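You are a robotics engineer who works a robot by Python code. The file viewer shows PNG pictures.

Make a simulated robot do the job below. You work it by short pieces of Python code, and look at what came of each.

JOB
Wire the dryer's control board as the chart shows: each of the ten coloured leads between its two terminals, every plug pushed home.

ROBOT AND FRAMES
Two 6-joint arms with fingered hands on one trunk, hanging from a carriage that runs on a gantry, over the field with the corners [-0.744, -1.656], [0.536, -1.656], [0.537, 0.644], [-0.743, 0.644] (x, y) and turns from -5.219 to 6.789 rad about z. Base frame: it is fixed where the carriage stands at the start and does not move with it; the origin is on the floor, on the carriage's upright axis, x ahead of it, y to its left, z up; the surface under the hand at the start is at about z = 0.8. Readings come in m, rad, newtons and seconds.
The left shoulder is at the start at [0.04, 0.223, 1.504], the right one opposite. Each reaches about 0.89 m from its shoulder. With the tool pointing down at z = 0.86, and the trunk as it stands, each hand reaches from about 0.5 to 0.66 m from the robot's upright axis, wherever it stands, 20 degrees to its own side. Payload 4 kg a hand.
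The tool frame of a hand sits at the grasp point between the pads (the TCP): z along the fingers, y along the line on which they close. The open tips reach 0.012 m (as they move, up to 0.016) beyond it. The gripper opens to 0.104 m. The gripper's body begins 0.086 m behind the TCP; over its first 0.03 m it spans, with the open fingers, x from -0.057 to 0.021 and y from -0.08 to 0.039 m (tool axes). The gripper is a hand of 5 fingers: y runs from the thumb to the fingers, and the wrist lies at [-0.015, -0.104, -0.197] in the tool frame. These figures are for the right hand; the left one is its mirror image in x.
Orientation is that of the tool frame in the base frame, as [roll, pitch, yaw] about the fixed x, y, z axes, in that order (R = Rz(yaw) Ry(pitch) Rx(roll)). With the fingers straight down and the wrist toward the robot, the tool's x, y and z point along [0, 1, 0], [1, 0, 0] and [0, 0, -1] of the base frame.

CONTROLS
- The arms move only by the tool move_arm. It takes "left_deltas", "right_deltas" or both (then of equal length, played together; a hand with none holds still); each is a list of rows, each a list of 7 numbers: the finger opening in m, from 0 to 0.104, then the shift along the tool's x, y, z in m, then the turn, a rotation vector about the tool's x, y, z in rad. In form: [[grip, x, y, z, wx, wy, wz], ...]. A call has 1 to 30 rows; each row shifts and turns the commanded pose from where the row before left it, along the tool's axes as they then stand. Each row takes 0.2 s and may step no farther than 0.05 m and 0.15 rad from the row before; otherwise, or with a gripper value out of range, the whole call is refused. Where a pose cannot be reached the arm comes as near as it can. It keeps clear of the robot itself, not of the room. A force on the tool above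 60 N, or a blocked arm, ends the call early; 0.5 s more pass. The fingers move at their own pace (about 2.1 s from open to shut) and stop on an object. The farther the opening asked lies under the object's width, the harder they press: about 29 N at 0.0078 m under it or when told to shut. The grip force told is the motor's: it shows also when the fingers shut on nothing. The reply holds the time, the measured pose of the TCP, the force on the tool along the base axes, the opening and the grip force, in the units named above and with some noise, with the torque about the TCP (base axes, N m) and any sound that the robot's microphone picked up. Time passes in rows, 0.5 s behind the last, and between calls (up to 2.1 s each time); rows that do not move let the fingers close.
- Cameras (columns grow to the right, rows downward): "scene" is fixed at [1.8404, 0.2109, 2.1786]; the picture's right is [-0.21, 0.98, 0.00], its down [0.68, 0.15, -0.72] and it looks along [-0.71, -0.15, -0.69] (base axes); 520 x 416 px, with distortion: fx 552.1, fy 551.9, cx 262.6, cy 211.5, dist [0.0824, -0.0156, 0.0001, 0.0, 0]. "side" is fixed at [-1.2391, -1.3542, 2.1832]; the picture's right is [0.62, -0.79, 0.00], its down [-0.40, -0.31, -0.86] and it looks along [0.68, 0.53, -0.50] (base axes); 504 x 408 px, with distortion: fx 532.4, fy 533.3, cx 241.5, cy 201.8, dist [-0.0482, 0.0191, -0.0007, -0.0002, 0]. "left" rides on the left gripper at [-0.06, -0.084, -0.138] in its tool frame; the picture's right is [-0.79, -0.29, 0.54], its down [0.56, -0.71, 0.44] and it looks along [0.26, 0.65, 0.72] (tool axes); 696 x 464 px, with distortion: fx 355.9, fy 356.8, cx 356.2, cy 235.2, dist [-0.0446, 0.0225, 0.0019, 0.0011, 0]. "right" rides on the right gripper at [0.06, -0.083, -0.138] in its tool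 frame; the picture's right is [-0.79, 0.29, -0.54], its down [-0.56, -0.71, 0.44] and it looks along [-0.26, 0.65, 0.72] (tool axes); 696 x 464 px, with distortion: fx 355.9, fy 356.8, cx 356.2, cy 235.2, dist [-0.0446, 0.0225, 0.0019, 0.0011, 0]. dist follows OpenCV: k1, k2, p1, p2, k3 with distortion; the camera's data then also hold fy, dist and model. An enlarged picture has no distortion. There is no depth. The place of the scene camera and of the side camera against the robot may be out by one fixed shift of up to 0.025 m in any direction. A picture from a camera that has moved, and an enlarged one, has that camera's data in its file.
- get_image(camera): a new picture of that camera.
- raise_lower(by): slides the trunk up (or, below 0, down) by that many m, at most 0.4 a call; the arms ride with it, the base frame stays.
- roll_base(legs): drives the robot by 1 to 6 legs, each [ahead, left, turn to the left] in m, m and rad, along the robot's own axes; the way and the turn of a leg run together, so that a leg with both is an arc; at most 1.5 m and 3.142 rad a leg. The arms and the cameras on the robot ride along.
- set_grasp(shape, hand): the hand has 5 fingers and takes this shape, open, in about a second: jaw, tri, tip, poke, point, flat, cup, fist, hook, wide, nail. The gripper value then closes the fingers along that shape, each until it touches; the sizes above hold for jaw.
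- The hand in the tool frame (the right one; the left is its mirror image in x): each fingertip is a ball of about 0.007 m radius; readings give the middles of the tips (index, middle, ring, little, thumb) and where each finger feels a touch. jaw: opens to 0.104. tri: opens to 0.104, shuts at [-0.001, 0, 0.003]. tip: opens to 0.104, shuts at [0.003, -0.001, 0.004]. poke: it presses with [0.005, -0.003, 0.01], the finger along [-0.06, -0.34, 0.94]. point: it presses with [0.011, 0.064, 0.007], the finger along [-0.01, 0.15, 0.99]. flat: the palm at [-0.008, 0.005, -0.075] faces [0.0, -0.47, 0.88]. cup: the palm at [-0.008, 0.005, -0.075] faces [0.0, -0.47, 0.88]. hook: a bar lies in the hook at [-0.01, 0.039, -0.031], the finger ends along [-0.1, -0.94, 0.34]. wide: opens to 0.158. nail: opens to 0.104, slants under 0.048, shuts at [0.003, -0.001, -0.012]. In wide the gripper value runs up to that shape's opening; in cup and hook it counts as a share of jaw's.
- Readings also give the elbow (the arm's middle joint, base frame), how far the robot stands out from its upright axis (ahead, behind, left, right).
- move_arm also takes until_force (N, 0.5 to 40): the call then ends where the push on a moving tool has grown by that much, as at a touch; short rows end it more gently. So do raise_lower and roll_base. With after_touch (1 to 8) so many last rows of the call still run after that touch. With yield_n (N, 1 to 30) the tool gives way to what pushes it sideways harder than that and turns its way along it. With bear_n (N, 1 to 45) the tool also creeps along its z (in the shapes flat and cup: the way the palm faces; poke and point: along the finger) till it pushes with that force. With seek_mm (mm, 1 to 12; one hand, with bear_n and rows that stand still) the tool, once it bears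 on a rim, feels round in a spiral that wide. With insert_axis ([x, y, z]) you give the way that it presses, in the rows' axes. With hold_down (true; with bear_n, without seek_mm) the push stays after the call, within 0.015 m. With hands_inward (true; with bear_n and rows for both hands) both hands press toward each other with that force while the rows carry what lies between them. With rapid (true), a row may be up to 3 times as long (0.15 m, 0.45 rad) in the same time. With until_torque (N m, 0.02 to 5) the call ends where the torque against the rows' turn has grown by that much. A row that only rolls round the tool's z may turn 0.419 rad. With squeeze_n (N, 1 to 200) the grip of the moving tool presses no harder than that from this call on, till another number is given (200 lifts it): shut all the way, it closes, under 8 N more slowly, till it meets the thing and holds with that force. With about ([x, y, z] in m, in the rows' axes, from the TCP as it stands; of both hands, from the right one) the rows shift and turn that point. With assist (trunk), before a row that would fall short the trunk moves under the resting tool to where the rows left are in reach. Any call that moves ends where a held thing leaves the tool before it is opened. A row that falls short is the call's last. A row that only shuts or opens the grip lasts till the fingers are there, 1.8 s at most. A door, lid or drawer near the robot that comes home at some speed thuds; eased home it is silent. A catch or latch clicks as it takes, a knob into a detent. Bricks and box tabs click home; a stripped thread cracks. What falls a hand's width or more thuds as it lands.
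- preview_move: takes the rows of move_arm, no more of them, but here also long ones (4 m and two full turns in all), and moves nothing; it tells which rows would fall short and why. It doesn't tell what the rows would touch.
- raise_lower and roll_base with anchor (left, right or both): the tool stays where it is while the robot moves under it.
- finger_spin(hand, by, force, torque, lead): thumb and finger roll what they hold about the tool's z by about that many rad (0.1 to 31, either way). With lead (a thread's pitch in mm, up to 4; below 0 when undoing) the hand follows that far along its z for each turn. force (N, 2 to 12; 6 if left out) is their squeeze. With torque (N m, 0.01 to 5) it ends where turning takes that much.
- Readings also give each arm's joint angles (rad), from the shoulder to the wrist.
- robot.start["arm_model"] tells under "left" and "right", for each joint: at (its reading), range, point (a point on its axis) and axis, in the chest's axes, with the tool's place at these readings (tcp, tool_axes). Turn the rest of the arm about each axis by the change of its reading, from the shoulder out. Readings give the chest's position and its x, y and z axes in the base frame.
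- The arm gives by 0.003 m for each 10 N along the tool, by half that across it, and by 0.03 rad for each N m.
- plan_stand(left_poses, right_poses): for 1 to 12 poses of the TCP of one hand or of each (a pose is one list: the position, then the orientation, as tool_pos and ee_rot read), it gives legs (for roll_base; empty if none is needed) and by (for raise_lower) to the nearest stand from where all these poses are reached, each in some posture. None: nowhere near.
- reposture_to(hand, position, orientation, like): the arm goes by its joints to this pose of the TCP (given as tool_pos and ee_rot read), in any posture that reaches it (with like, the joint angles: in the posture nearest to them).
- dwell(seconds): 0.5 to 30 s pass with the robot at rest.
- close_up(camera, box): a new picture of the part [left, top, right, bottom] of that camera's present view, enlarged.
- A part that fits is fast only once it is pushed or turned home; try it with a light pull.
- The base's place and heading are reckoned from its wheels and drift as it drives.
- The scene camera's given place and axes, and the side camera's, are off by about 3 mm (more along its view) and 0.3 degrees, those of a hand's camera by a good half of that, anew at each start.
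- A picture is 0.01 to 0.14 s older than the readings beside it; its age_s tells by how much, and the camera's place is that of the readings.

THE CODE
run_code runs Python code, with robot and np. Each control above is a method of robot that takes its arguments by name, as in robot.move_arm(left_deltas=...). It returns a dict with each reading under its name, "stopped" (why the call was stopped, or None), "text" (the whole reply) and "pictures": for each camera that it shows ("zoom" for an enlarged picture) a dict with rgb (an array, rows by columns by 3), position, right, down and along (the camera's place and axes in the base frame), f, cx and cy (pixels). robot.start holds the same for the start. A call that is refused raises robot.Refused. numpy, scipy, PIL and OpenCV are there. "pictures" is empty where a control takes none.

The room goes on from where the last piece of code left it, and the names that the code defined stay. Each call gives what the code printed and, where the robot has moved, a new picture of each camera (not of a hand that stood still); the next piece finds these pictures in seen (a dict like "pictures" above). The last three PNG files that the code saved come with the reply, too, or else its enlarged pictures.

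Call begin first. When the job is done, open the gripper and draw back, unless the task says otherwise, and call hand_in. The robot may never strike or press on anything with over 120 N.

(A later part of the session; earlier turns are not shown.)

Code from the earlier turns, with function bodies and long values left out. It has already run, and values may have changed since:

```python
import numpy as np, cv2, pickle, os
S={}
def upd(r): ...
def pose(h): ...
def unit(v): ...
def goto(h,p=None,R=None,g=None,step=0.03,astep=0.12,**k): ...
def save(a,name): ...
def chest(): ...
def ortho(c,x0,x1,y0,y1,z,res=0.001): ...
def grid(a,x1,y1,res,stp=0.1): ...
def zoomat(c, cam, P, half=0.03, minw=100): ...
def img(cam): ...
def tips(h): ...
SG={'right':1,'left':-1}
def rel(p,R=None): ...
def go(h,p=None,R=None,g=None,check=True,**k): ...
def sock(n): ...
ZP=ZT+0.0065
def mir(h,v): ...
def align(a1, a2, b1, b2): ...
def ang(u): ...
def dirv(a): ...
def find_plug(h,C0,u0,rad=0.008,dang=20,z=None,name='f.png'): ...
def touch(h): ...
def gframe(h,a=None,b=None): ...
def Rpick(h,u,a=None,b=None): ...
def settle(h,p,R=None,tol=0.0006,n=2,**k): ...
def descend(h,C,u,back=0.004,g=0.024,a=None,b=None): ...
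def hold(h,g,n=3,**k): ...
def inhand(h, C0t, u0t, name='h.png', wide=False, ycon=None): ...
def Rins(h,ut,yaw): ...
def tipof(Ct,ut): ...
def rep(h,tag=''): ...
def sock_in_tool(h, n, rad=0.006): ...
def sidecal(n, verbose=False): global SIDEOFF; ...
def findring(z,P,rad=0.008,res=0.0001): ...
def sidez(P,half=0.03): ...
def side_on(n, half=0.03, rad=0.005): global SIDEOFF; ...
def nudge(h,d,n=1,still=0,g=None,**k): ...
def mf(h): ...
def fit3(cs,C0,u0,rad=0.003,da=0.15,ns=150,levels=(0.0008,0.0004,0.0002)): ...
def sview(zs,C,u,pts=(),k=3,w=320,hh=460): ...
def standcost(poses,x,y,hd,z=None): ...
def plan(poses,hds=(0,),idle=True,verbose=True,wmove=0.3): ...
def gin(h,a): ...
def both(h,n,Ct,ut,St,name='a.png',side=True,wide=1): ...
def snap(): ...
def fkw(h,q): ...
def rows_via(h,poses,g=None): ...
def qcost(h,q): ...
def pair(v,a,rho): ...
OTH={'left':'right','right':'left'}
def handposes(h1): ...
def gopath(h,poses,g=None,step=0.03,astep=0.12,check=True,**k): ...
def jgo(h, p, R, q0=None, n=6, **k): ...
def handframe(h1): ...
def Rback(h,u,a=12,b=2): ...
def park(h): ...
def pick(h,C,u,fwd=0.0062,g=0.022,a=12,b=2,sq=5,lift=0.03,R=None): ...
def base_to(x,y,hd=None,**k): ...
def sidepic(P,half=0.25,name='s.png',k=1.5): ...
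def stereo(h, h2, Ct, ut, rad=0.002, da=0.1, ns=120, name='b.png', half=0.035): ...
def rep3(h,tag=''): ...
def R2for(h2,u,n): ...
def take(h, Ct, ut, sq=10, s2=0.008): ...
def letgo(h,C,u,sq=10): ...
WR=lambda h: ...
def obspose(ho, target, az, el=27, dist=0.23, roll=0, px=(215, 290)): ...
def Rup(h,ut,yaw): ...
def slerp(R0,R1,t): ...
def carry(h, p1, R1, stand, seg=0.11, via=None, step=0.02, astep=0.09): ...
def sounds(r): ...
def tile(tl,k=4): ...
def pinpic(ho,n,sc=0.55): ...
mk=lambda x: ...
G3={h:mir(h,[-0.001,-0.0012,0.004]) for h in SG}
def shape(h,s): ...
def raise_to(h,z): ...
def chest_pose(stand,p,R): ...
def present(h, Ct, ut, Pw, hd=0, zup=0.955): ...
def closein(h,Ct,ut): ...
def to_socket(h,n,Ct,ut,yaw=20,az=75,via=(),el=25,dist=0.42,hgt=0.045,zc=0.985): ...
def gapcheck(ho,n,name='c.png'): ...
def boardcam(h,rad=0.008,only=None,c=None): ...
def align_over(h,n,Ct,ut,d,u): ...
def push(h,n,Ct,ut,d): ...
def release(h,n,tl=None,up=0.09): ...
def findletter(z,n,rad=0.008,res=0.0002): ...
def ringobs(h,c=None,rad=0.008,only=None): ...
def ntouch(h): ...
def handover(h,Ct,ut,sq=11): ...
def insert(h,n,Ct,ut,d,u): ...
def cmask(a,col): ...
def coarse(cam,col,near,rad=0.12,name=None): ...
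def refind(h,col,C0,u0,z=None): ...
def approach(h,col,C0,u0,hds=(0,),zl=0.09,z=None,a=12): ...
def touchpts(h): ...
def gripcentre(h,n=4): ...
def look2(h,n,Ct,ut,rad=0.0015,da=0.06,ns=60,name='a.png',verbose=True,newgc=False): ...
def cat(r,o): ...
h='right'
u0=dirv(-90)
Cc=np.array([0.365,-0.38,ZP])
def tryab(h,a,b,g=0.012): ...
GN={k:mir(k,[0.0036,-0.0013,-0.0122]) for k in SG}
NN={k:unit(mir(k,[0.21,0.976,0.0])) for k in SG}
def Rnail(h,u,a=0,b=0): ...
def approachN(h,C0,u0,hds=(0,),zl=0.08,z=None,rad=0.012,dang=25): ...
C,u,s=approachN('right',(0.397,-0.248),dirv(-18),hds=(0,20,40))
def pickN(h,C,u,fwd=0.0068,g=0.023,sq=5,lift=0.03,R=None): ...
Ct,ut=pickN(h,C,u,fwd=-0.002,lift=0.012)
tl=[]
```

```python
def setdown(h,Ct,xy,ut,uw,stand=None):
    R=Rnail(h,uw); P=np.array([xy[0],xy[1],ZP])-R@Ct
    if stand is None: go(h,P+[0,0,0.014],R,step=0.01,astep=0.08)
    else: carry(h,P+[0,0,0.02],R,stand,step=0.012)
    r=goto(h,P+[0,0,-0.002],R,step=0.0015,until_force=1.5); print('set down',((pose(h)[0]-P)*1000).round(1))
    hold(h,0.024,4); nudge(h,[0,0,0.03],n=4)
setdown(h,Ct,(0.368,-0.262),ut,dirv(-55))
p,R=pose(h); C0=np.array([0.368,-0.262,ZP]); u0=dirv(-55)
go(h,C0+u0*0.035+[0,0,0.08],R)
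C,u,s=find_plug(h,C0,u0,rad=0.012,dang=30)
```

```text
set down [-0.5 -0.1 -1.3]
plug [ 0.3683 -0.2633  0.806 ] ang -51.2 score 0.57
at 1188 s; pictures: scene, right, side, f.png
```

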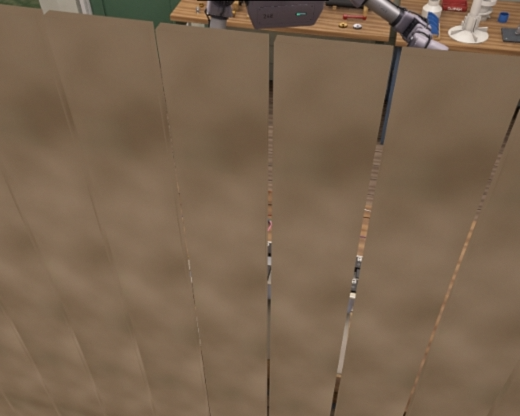

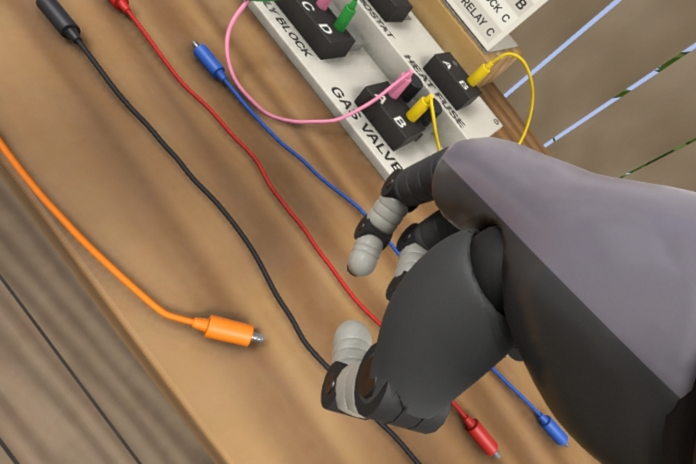

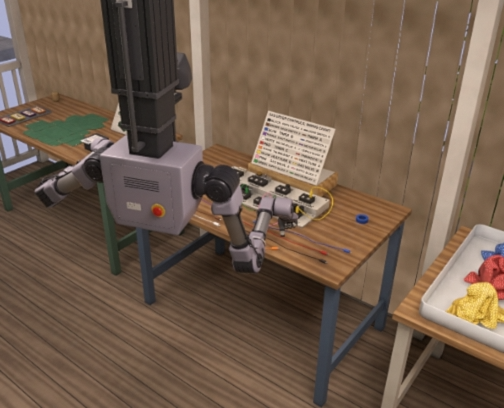

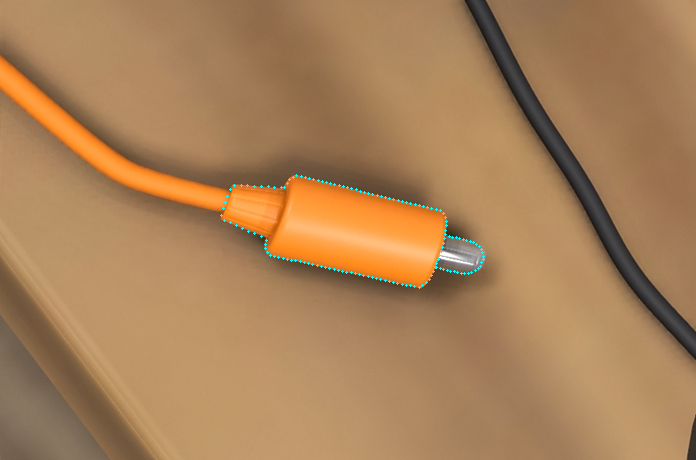

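```python
src='''
GN={k:mir(k,[0.0036,-0.0013,-0.0122]) for k in SG}
def take(h,Ct,ut,sq=10):
    h2=OTH[h]
    Ct,ut,C,u=stereo(h,h2,Ct,ut,rad=0.003,da=0.15,ns=250,name='a.png')
    p,R=pose(h); T=tips(h); n=R@unit(T[0]-T[4]); ahead=(p+R@(T[0]+T[4])/2-C)@u
    s2=float(np.clip(0.015-ahead,0.0075,0.009)); print('pinch ahead %.1f, take behind %.1f'%(ahead*1000,s2*1000),'w',S[h+'_gripper_width'])
    R2=R2for(h2,u,n); p2=C-u*s2-R2@G3[h2]
    goto(h2,p2-u*0.008,R2,step=0.004); settle(h2,p2-u*0.008,R2,n=3)
    r=goto(h2,p2,R2,step=0.002,until_force=1.5); e=R2.T@(pose(h2)[0]-p2); print('in',(e*1000).round(1),touch(h2))
    if np.linalg.norm(e)>0.003: raise RuntimeError('taker is off')
    if ntouch(h2)>0: raise RuntimeError('taker touches something before it shuts')
    r=hold(h2,0.0,4,squeeze_n=8); rep3(h2,'shut')
    return Ct,ut,C,u
'''
exec(src); open('lib39.py','w').write(src)
Ct,ut=pickN(h,C,u)
Ct,ut=present(h,Ct,ut,(0.42,-0.235))
```

```text
down: off [ 0.5 -0.6  2.7] touch [[0.0096, 0.0139, -0.0051], -, -, -, -] stop True
shut t 1196.0 w 0.0081 gf 4.8 F [-0.8, 0.4, 3.1] tips [  7.    8.6 -11.7   0.1 -13.5 -12.7] touch [[0.0062, 0.0038, -0.0113], -, -, -, [0.0024, -0.0092, -0.0108]] 
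Ct [ 12.2  -3.5 -10.5]
lift t 1197.4 w 0.0072 gf 5.2 F [0.6, -0.1, 0.3] tips [  7.    8.6 -11.7   0.1 -13.5 -12.7] touch [[0.0058, 0.0046, -0.0105], -, -, -, [0.0007, -0.0087, -0.0116]] 
presented t 1208.6 w 0.0068 gf 5.0 F [-0.7, 0.1, -0.2] tips [  7.    9.5 -10.8   0.1 -13.5 -12.7] touch [[0.0051, 0.0039, -0.0107], -, -, -, [0.0027, -0.0075, -0.0105]] 
stereo Ct [ 11.7  -4.9 -11.4] ut [-0.963  0.254 -0.085] cam2 shift -1.4 score 0.44
at 1214 s; pictures: scene, right, left, side, a.png
```

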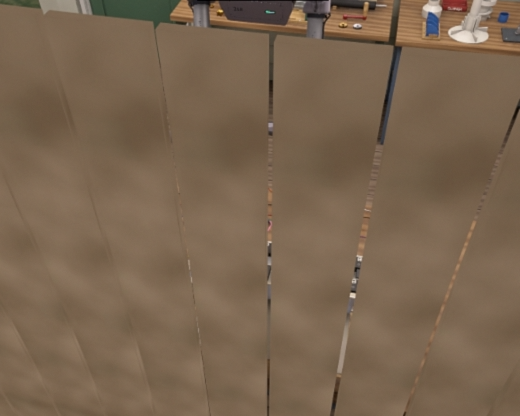

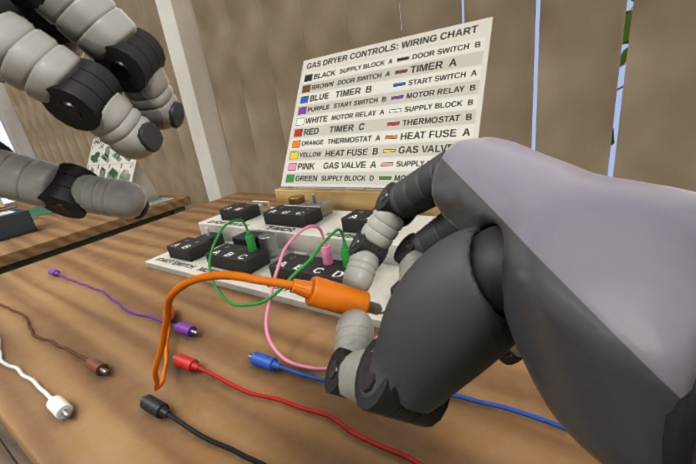

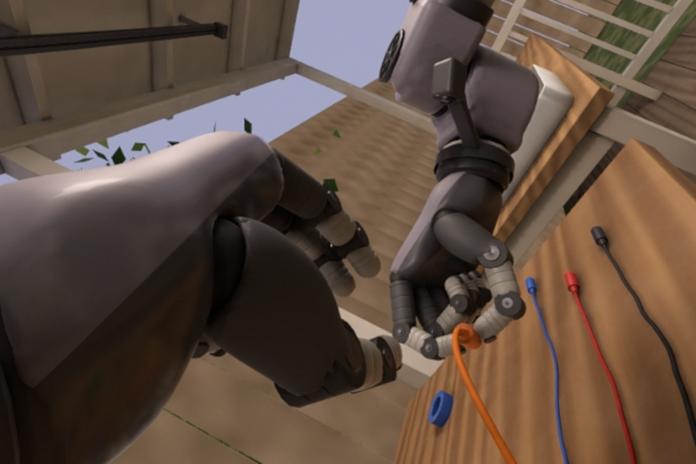

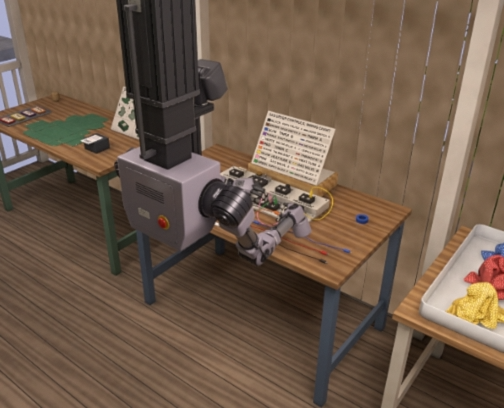

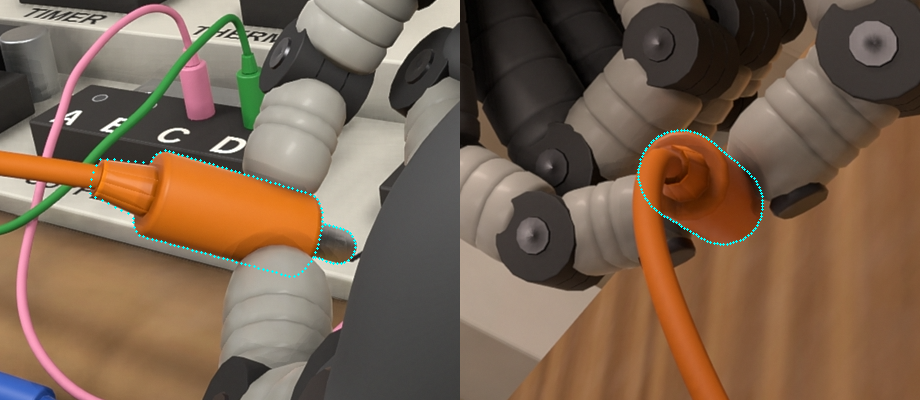

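```python
Ct,ut=handover(h,Ct,ut); h='left'
```

```text
stereo Ct [ 10.9  -5.4 -11.4] ut [-0.94   0.323 -0.109] cam2 shift -1.1 score 0.42
pinch ahead 7.0, take behind 8.0 w 0.0081
in [ 1.3  2.3 -0.4] None
shut t 1226.8 w 0.0002 gf 5.7 F [-0.7, -0.9, 0.8] tips [ -5.6   2.    5.    9.4   2.1   4.4   1.1 -18.4   2. ] touch [[-0.0032, -0.0012, 0.004], [0.006, -0.0024, 0.0045], -, -, [0.0007, -0.0127, 0.0027]] 
held t 1232.5 w 0.0002 gf 9.5 F [0.4, 0.0, 0.9] tips [ -5.9   3.3   3.9   9.4   2.1   4.4   0.2 -18.2   3.1] touch [[-0.0032, -0.0008, 0.0046], [0.0065, -0.002, 0.0046], -, -, [0.0008, -0.0122, 0.003]] 
stereo Ct [ 0.2 -5.3 11.7] ut [-0.008  0.084  0.996] cam2 shift 1.9 score 0.31
at 1232 s; pictures: scene, right, left, side, a.png, b.png
```

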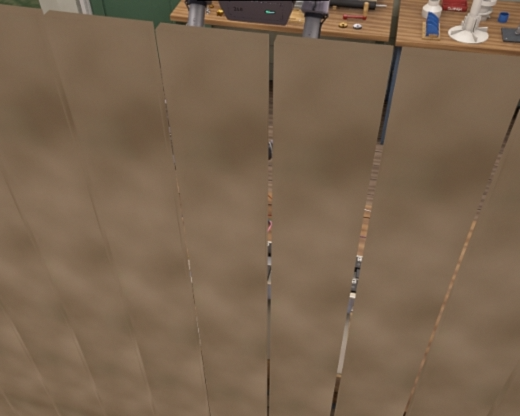

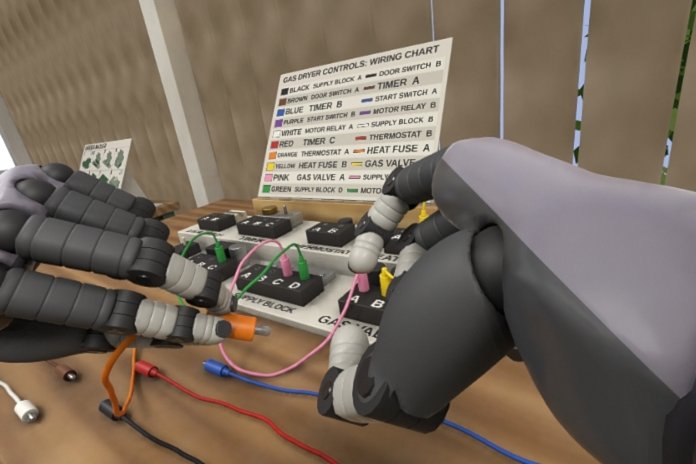

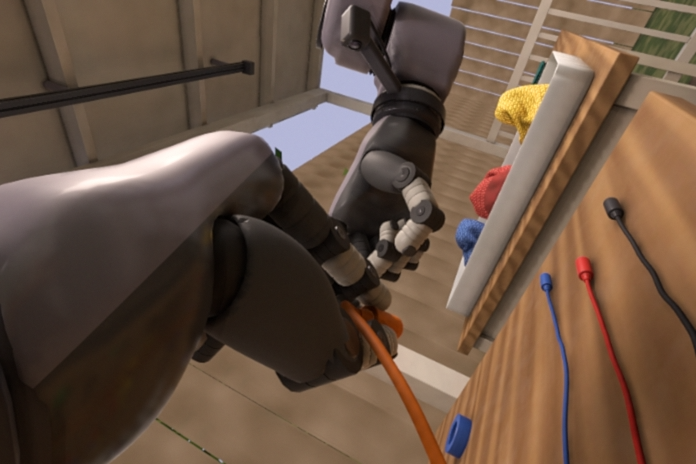

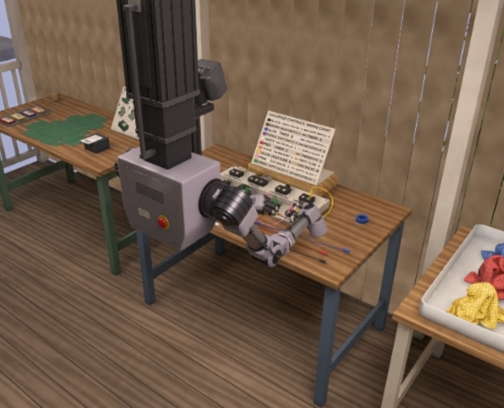

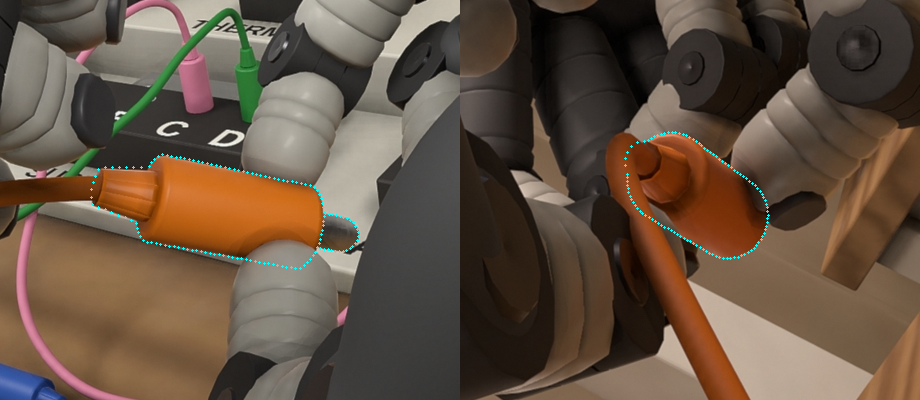

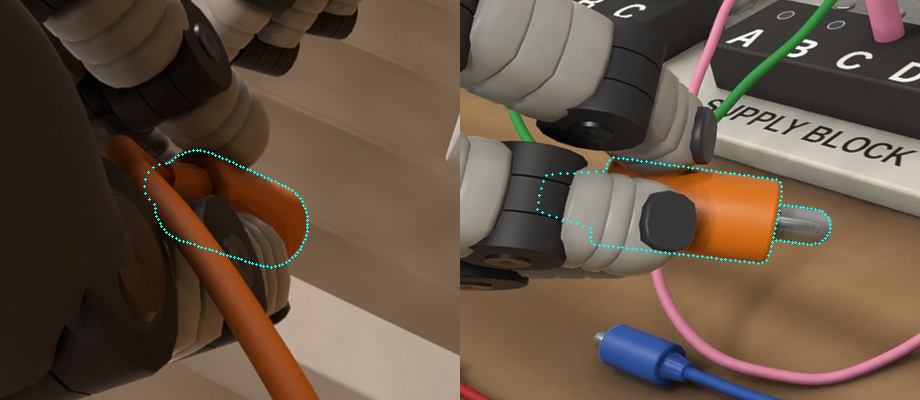

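```python
Ct,ut,d,u=to_socket('left','ThermoA',Ct,ut,via=[(0.50,-0.10,1.02)],zc=1.01)
```

```text
t 1252.9 w 0.0002 gf 10.9 F [-0.1, 0.3, 0.6] tips [ -5.6   4.2   4.3   9.4  -0.7   5.    1.5 -17.9   4.1] touch [[-0.0032, 0.0, 0.0044], [0.0058, -0.0017, 0.0051], -, -, [0.0003, -0.0124, 0.0042]] 
locate 17 OFF mm/mrad [ 1.2792 -0.6698 -1.0438 -1.1707] rms 0.12
grip centre [ 0.8 -5.6  4.9]
look 7 17 axis [-0.045 -0.04 ] tip->socket [ -0.6   0.3 -45.7] Ct [ 0.2 -3.8 12.3] score 0.33 pen 0.012
at 1255 s; pictures: scene, right, left, side, a.png
```

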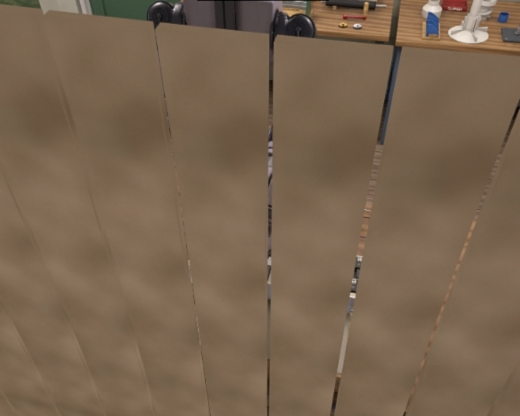

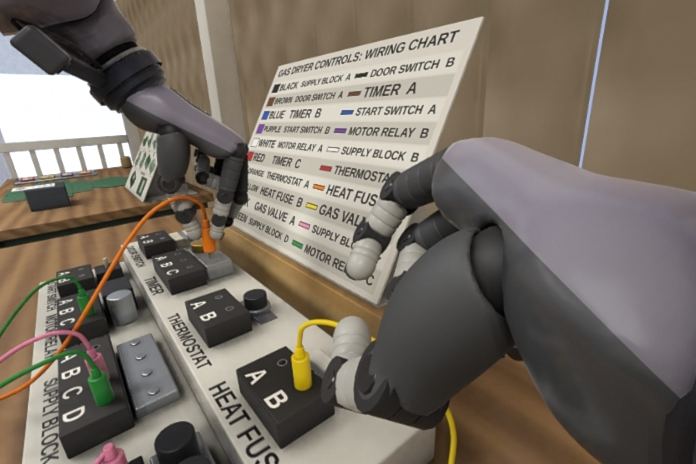

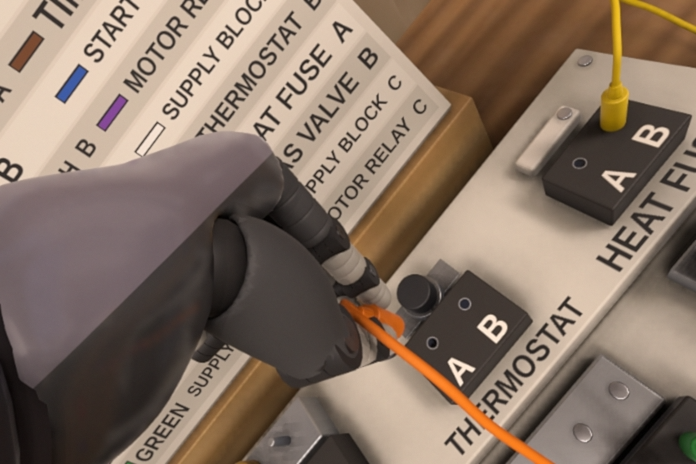

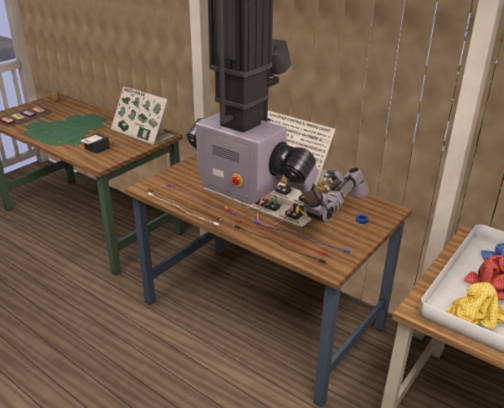

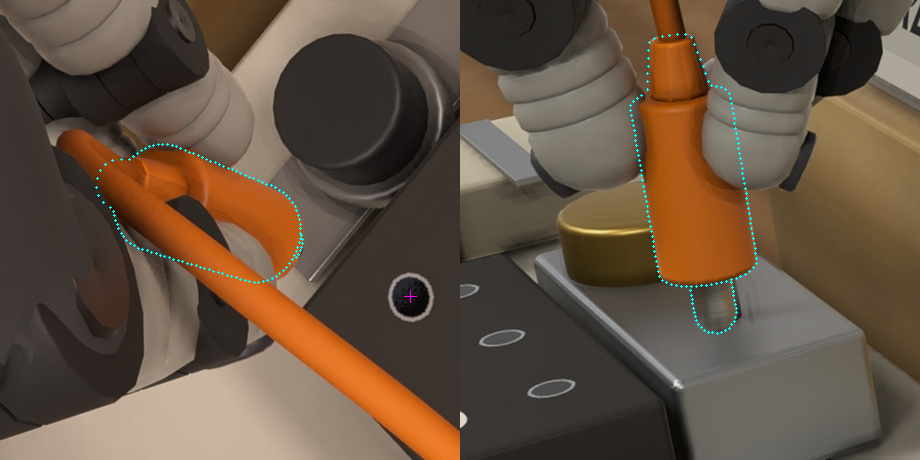

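```python
insert('left','ThermoA',Ct,ut,d,u)
```

```text
look 7 15 axis [-0.002  0.015] tip->socket [  0.2  -0.4 -20. ] Ct [-0.3 -3.6 11.7] score 0.41 pen 0.020
look 6 12 axis [0.01  0.037] tip->socket [-0.4  0.1 -7.8] Ct [-0.7 -4.  11.4] score 0.43 pen 0.021
look 5 12 axis [-0.047  0.025] tip->socket [0.2 0.3 2.4] Ct [-0.4 -3.7 12. ] score 0.41 pen 0.028
   F [-0.51 -0.16  3.12]
look 5 10 axis [-0.024  0.021] tip->socket [0.1 0.2 4.8] Ct [-0.8 -3.9 11. ] score 0.40 pen 0.025
   F [-0.23 -0.51  9.19]
Fz 2.0 3.1 3.5 5.2 4.9 6.8 7.4 9.2 10.5 10.4 11.5 9.1 8.7 SNAP F [ 0.66 -1.1   8.68]
seated at [-0.61 -0.4  12.37]
eased [ 3.7  -0.82  1.41]
gap -0.4 mm, lean -1.3 deg, score 0.52, rings 15
at 1282 s; pictures: scene, left, side, a.png, b.png
```

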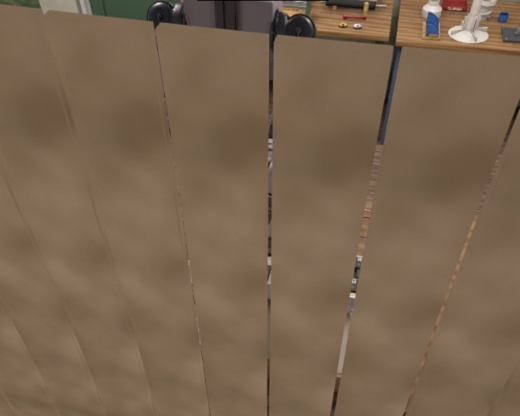

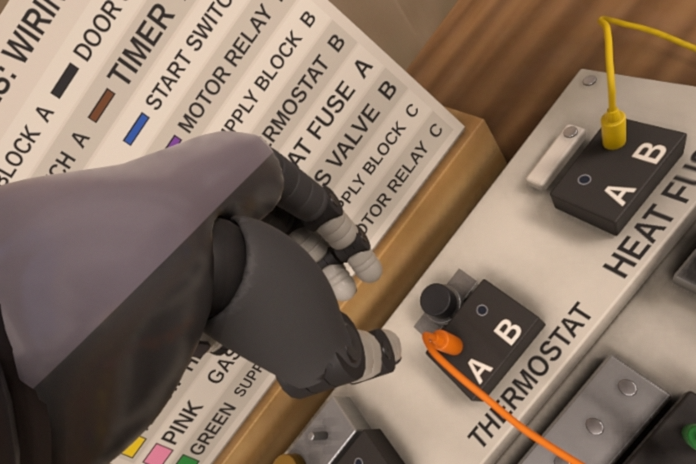

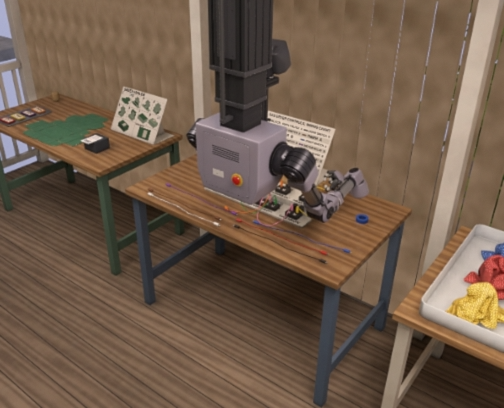

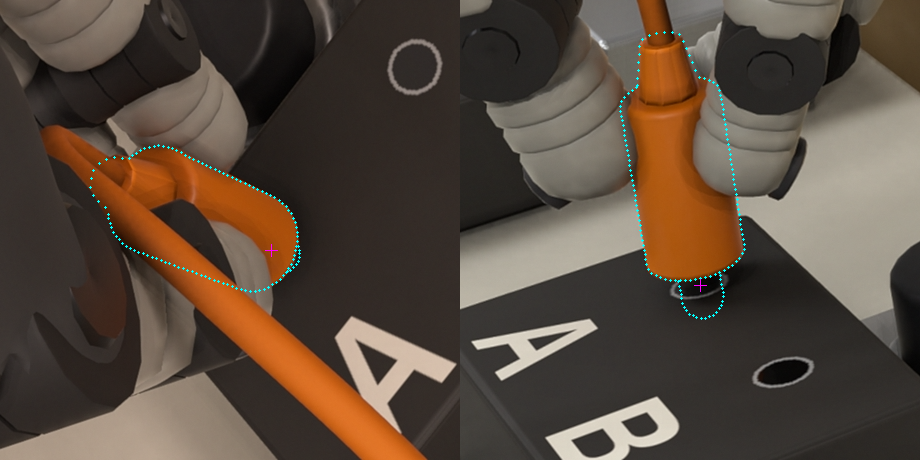

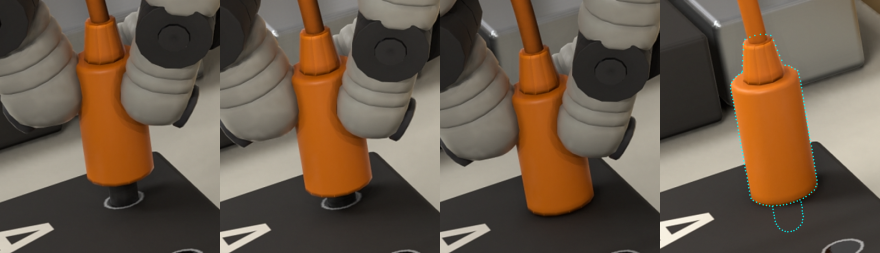

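```python
src='''
def survey(y=None,x=-0.1,y0=-0.45,y1=0.55):
    for k in ('right','left'): raise_to(k,1.04)
    park('left'); park('right')
    base_to(x,chest()[0][1] if y is None else y,0)
    cl=img('left'); cr=img('right')
    a=ortho(cl,0.28,0.72,y0,y1,ZP,0.001); b=ortho(cr,0.28,0.72,y0,y1,ZP,0.001)
    save(np.vstack([grid(a,0.72,y1,0.001),grid(b,0.72,y1,0.001)]),'a.png')
'''
exec(src); open('lib40.py','w').write(src)
survey(0.0,-0.16)
```

```text
at 1293 s; pictures: scene, right, left, side, a.png
```

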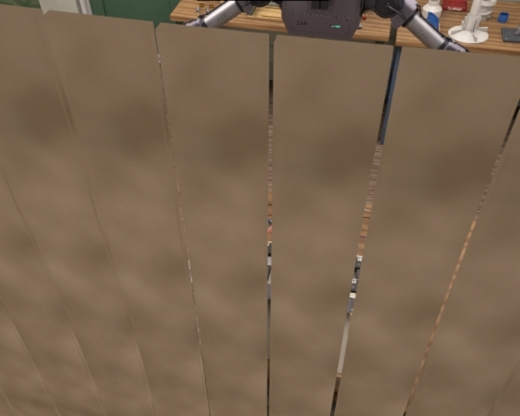

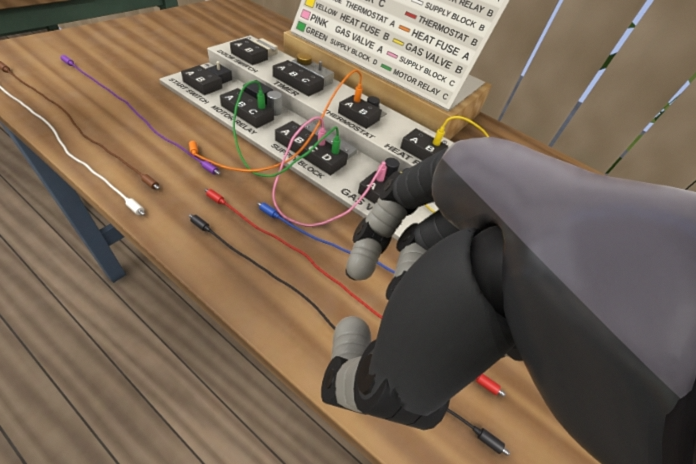

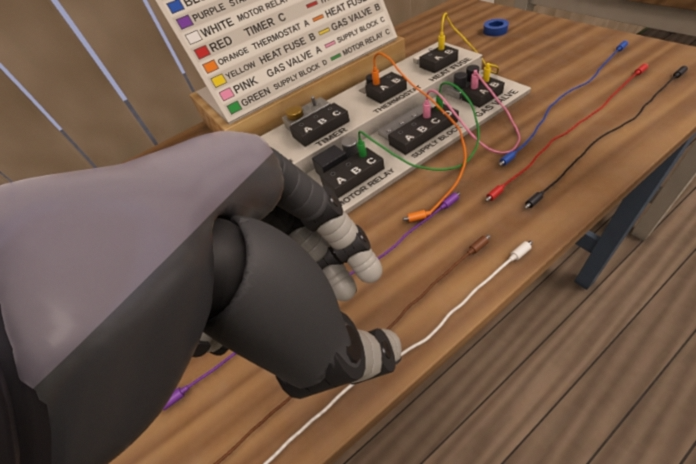

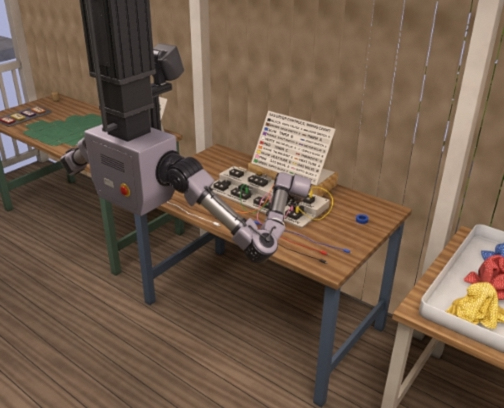

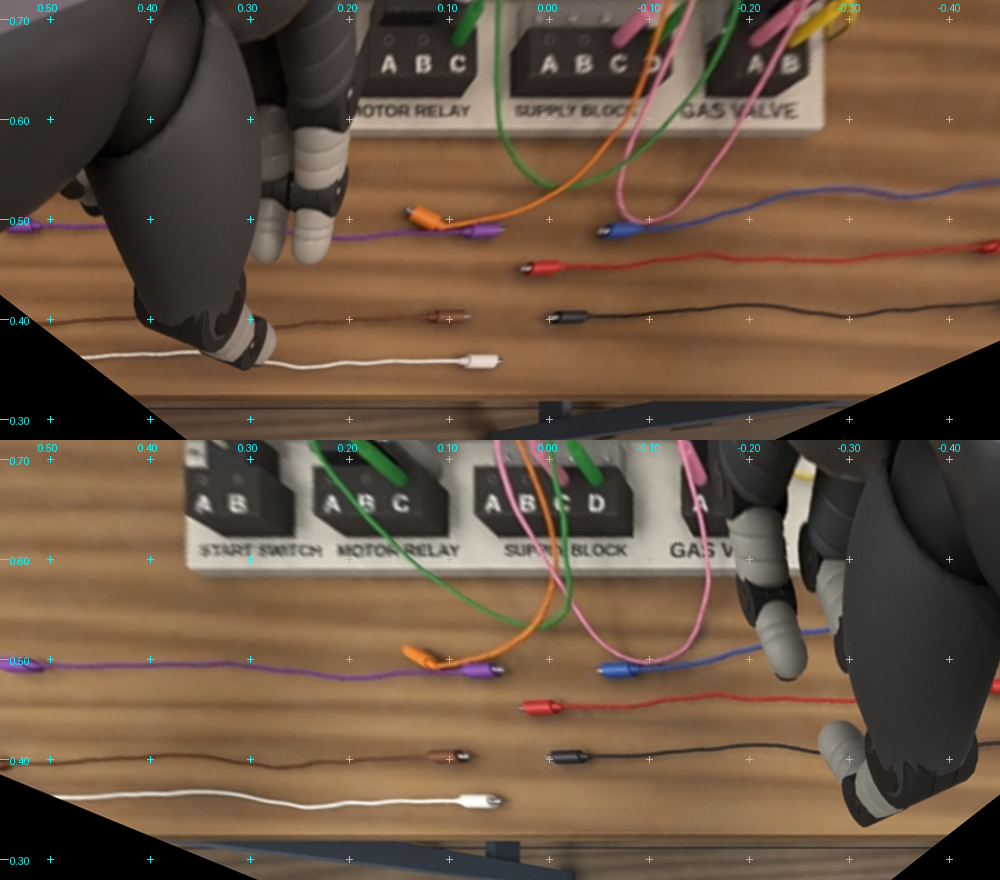

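```python
h='left'
C,u,s=approachN(h,(0.504,0.127),dirv(63),hds=(0,))
```

```text
stand [-0.04 -0.21  0.  ]
plug [0.5013 0.1262 0.806 ] ang 60.6 score 0.53
at 1307 s; pictures: scene, right, left, side, f.png
```

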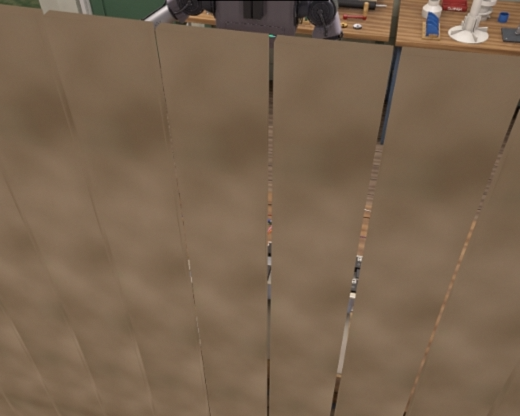

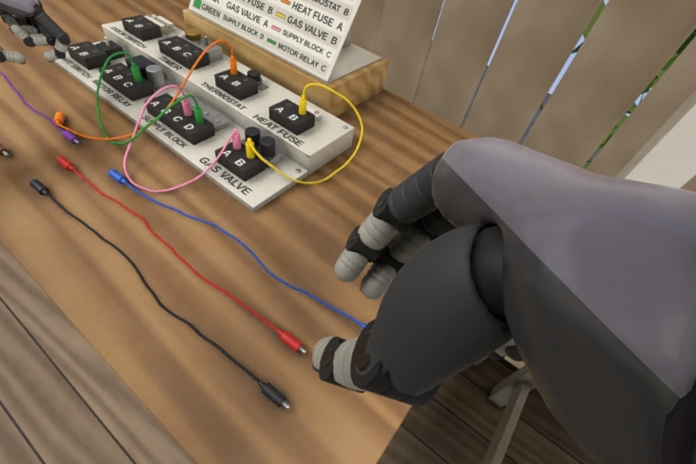

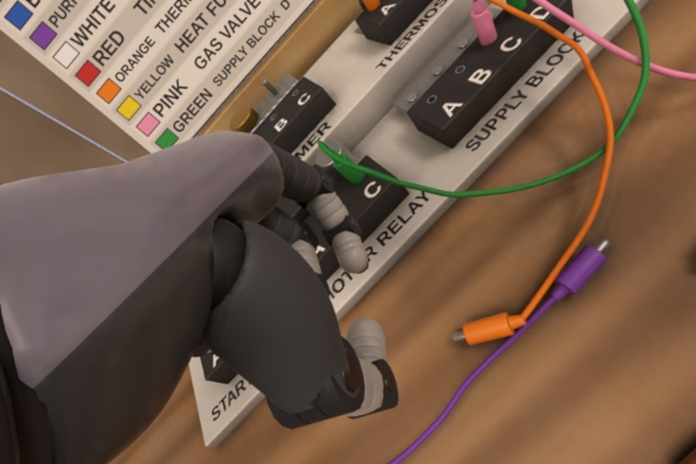

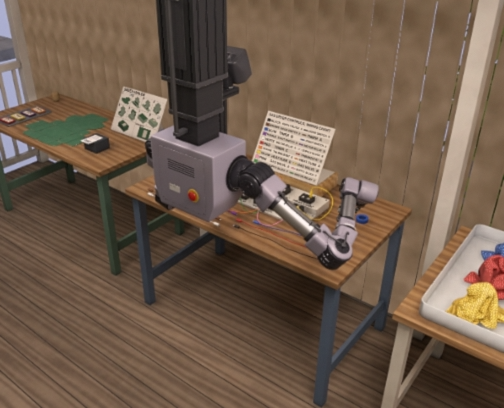

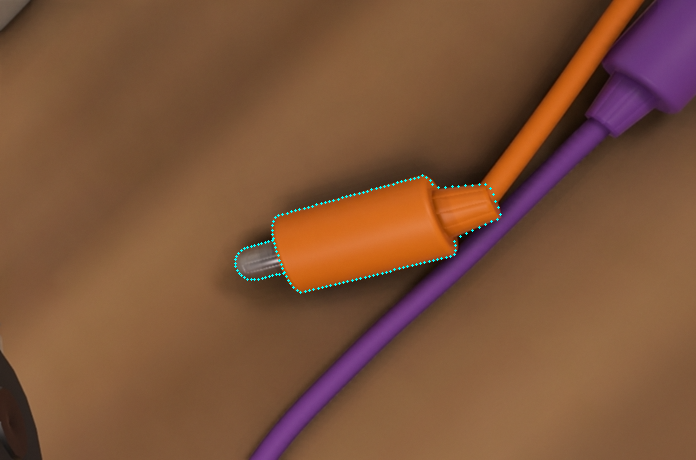

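```python
R=Rnail(h,dirv(52)); n=R@NN[h]; n[2]=0; n=unit(n); print(n)
P=C+u*0.005-R@GN[h]
go(h,P+[0,0,0.03],R,g=0.020); goto(h,P+[0,0,0.014],R); settle(h,P+[0,0,0.014],R,n=3)
r=goto(h,P+[0,0,0.0068],R,step=0.0015,until_force=1.5); print(r['stopped'],touch(h))
r=goto(h,P+n*0.0095+[0,0,0.0068],R,step=0.0015,until_force=1.5); print(r['stopped'],touch(h))
r=goto(h,P+n*0.0095+[0,0,-0.002],R,step=0.0012,until_force=2); print(((pose(h)[0]-P-n*0.0095)*1000).round(1),touch(h))
C2,u2,s=find_plug(h,C+n*0.005,dirv(52),rad=0.004,dang=20)
p,R=pose(h); print(R.T@(C2-p)*1000,R.T@u2)
```

```text
[ 0.788  -0.6157  0.    ]
None None
None None
[1.6 1.2 2.1] [-, -, -, -, [-0.005, -0.014, -0.0048]]
plug [0.5064 0.1222 0.806 ] ang 46.4 score 0.49
[ -9.7165  -5.5566 -10.0386] [ 0.9524  0.3048 -0.0059]
at 1315 s; pictures: scene, left, side, f.png
```

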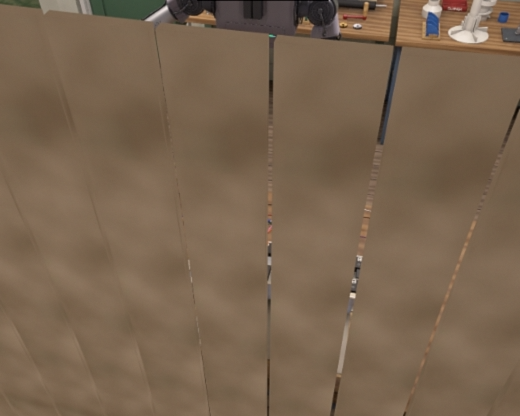

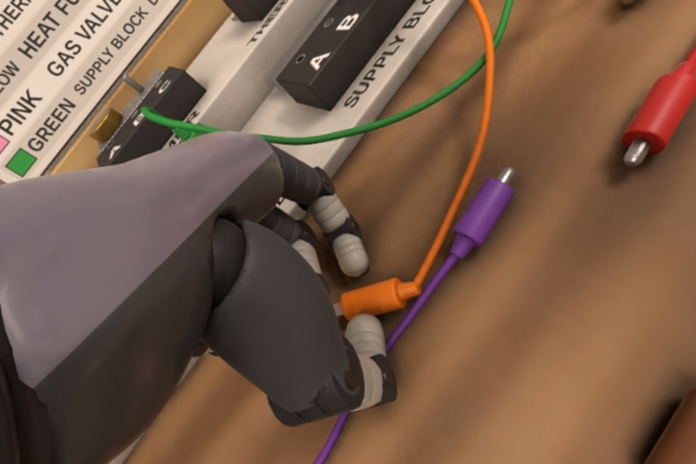

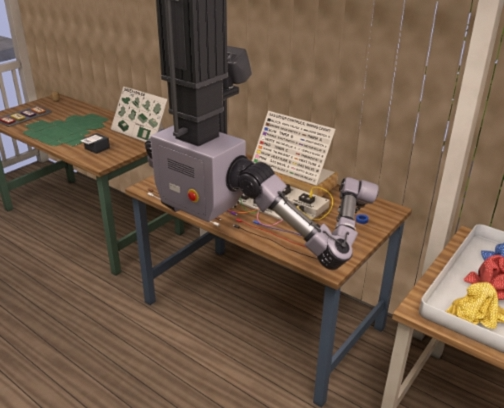

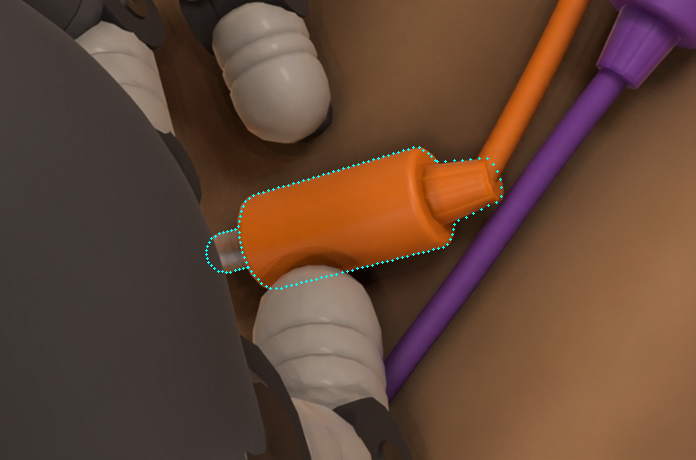

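```python
nudge(h,[0,0,0.001])
R=Rnail(h,dirv(42)); n=unit((R@NN[h])*[1,1,0])
P=C2+u2*0.0056+n*0.0032-R@GN[h]
goto(h,P+[0,0,0.0035],R,step=0.002,astep=0.05)
r=goto(h,P+[0,0,-0.002],R,step=0.0012,until_force=2); print(((pose(h)[0]-P)*1000).round(1),touch(h))
r=hold(h,0.0,4,squeeze_n=5,bear_n=3); rep(h,'shut')
C3,u3,s=find_plug(h,C2+n*0.002,dirv(42),rad=0.004,dang=20)
p,R=pose(h); Ct,ut=R.T@(C3-p),R.T@u3; print(Ct*1000,ut)
r=nudge(h,[0,0,0.03],n=5); rep(h,'lift')
```

```text
[ 1.2 -0.1  0.8] [[-0.0075, 0.0152, -0.005], -, -, -, [-0.0051, -0.0139, -0.0049]]
shut t 1320.7 w 0.01 gf 5.0 F [-0.1, -1.6, 3.1] tips [ -7.5   9.1 -12.3  -0.6 -13.7 -14. ] touch [[-0.0064, 0.0054, -0.0102], -, -, -, [-0.0025, -0.0078, -0.0123]] 
plug [0.5083 0.1194 0.806 ] ang 31.9 score 0.48
[ -9.6239  -4.0879 -11.9525] [ 0.9251  0.3798 -0.0045]
lift t 1322.0 w 0.0096 gf 4.8 F [0.2, -0.3, 0.9] tips [ -7.1   8.7 -11.3  -0.6 -13.7 -14. ] touch [[-0.0047, 0.0046, -0.0119], -, -, -, [-0.0021, -0.0078, -0.0133]]
at 1322 s; pictures: scene, left, side, f.png
```

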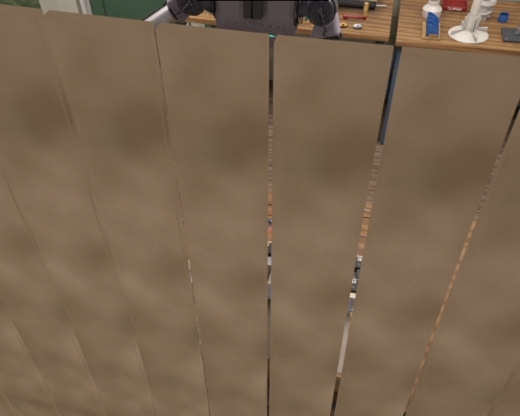

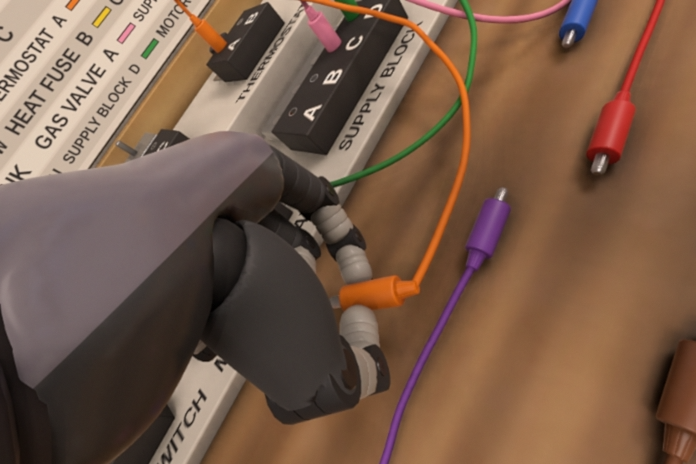

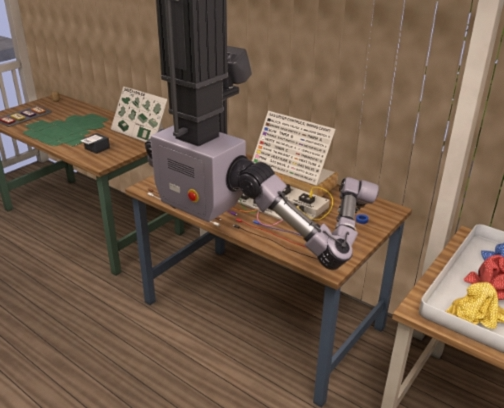

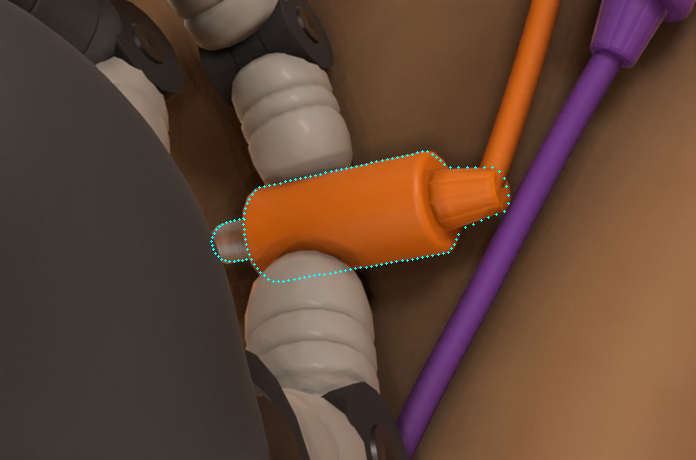

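```python
p,R=pose(h); go(h,[p[0]-0.02,p[1],0.95],R,step=0.012)
Ct,ut=present(h,Ct,ut,(0.47,-0.11))
```

```text
presented t 1333.4 w 0.0091 gf 5.0 F [-0.2, -0.6, -0.8] tips [ -7.1   8.7 -11.3  -0.6 -13.7 -14. ] touch [[-0.0053, 0.0049, -0.0119], -, -, -, [-0.0025, -0.0084, -0.0127]] 
stereo Ct [-10.6  -4.5 -13.1] ut [ 0.926  0.375 -0.03 ] cam2 shift 0.0 score 0.46
at 1337 s; pictures: scene, right, left, side, a.png
```

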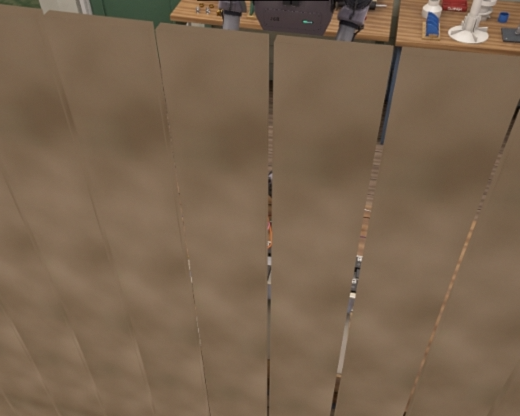

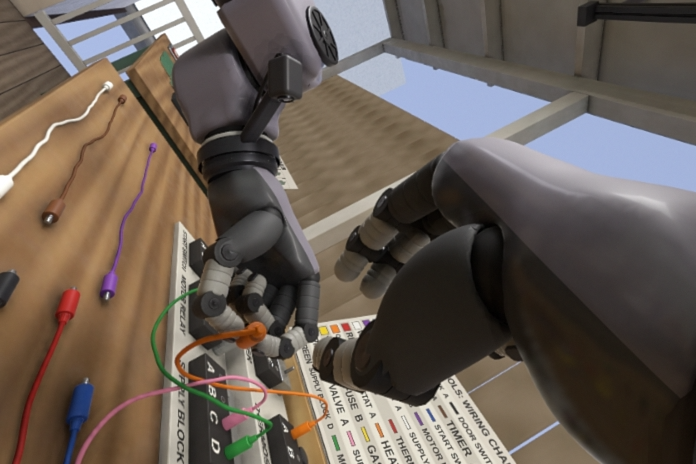

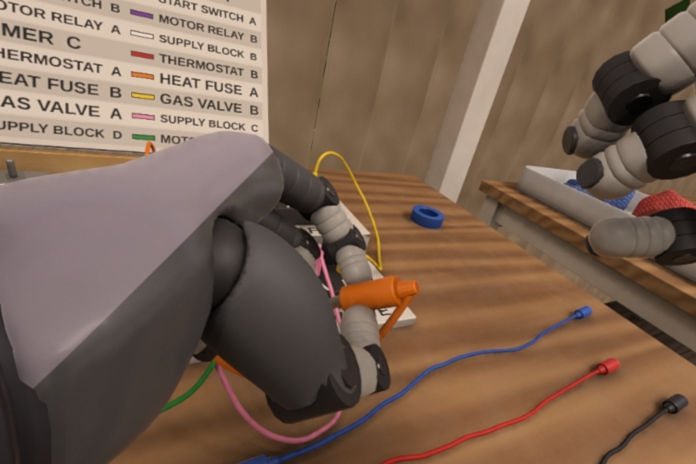

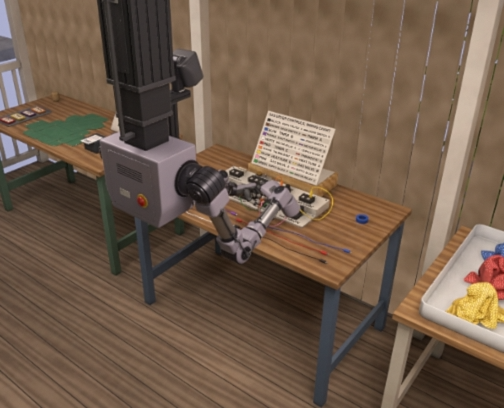

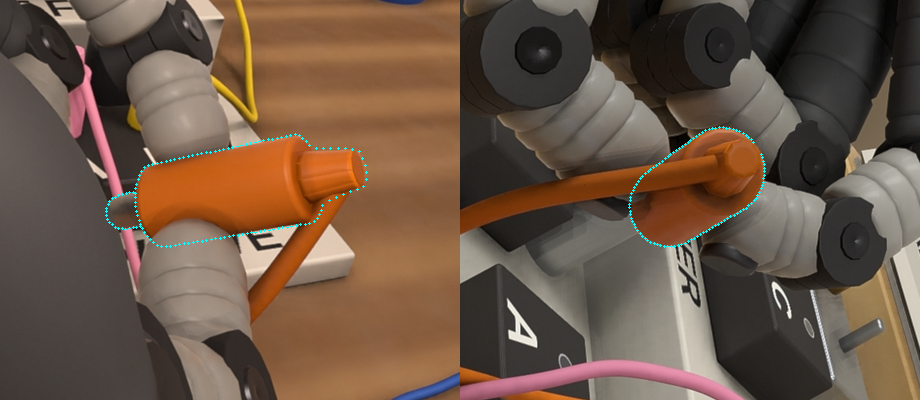

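```python
Ct,ut=handover(h,Ct,ut); h='right'
```

```text
stereo Ct [-10.5  -4.3 -12.7] ut [ 0.928  0.371 -0.038] cam2 shift 0.2 score 0.38
pinch ahead 6.8, take behind 8.2 w 0.0091
in [0.4 0.3 1.8] None
shut t 1344.8 w 0.0029 gf 8.5 F [-0.8, -1.4, -1.1] tips [  6.1   7.8   4.7 -10.1   8.4   3.8   0.3 -11.2   3.1] touch [[0.0029, 0.0051, 0.0039], [-0.0067, 0.0054, 0.0033], -, -, [-0.0007, -0.0064, 0.0046]] 
held t 1350.0 w 0.0007 gf 11.1 F [-0.2, -0.7, -0.8] tips [  6.1   7.8   4.7 -10.1   8.4   3.8   0.2 -10.9   3.7] touch [[0.0023, 0.0049, 0.0038], [-0.0067, 0.0057, 0.0044], -, -, [-0.0008, -0.0055, 0.0044]] 
stereo Ct [-2.6 -0.1 10.8] ut [-0.018 -0.064  0.998] cam2 shift 0.3 score 0.29
at 1350 s; pictures: scene, right, left, side, a.png, b.png
```

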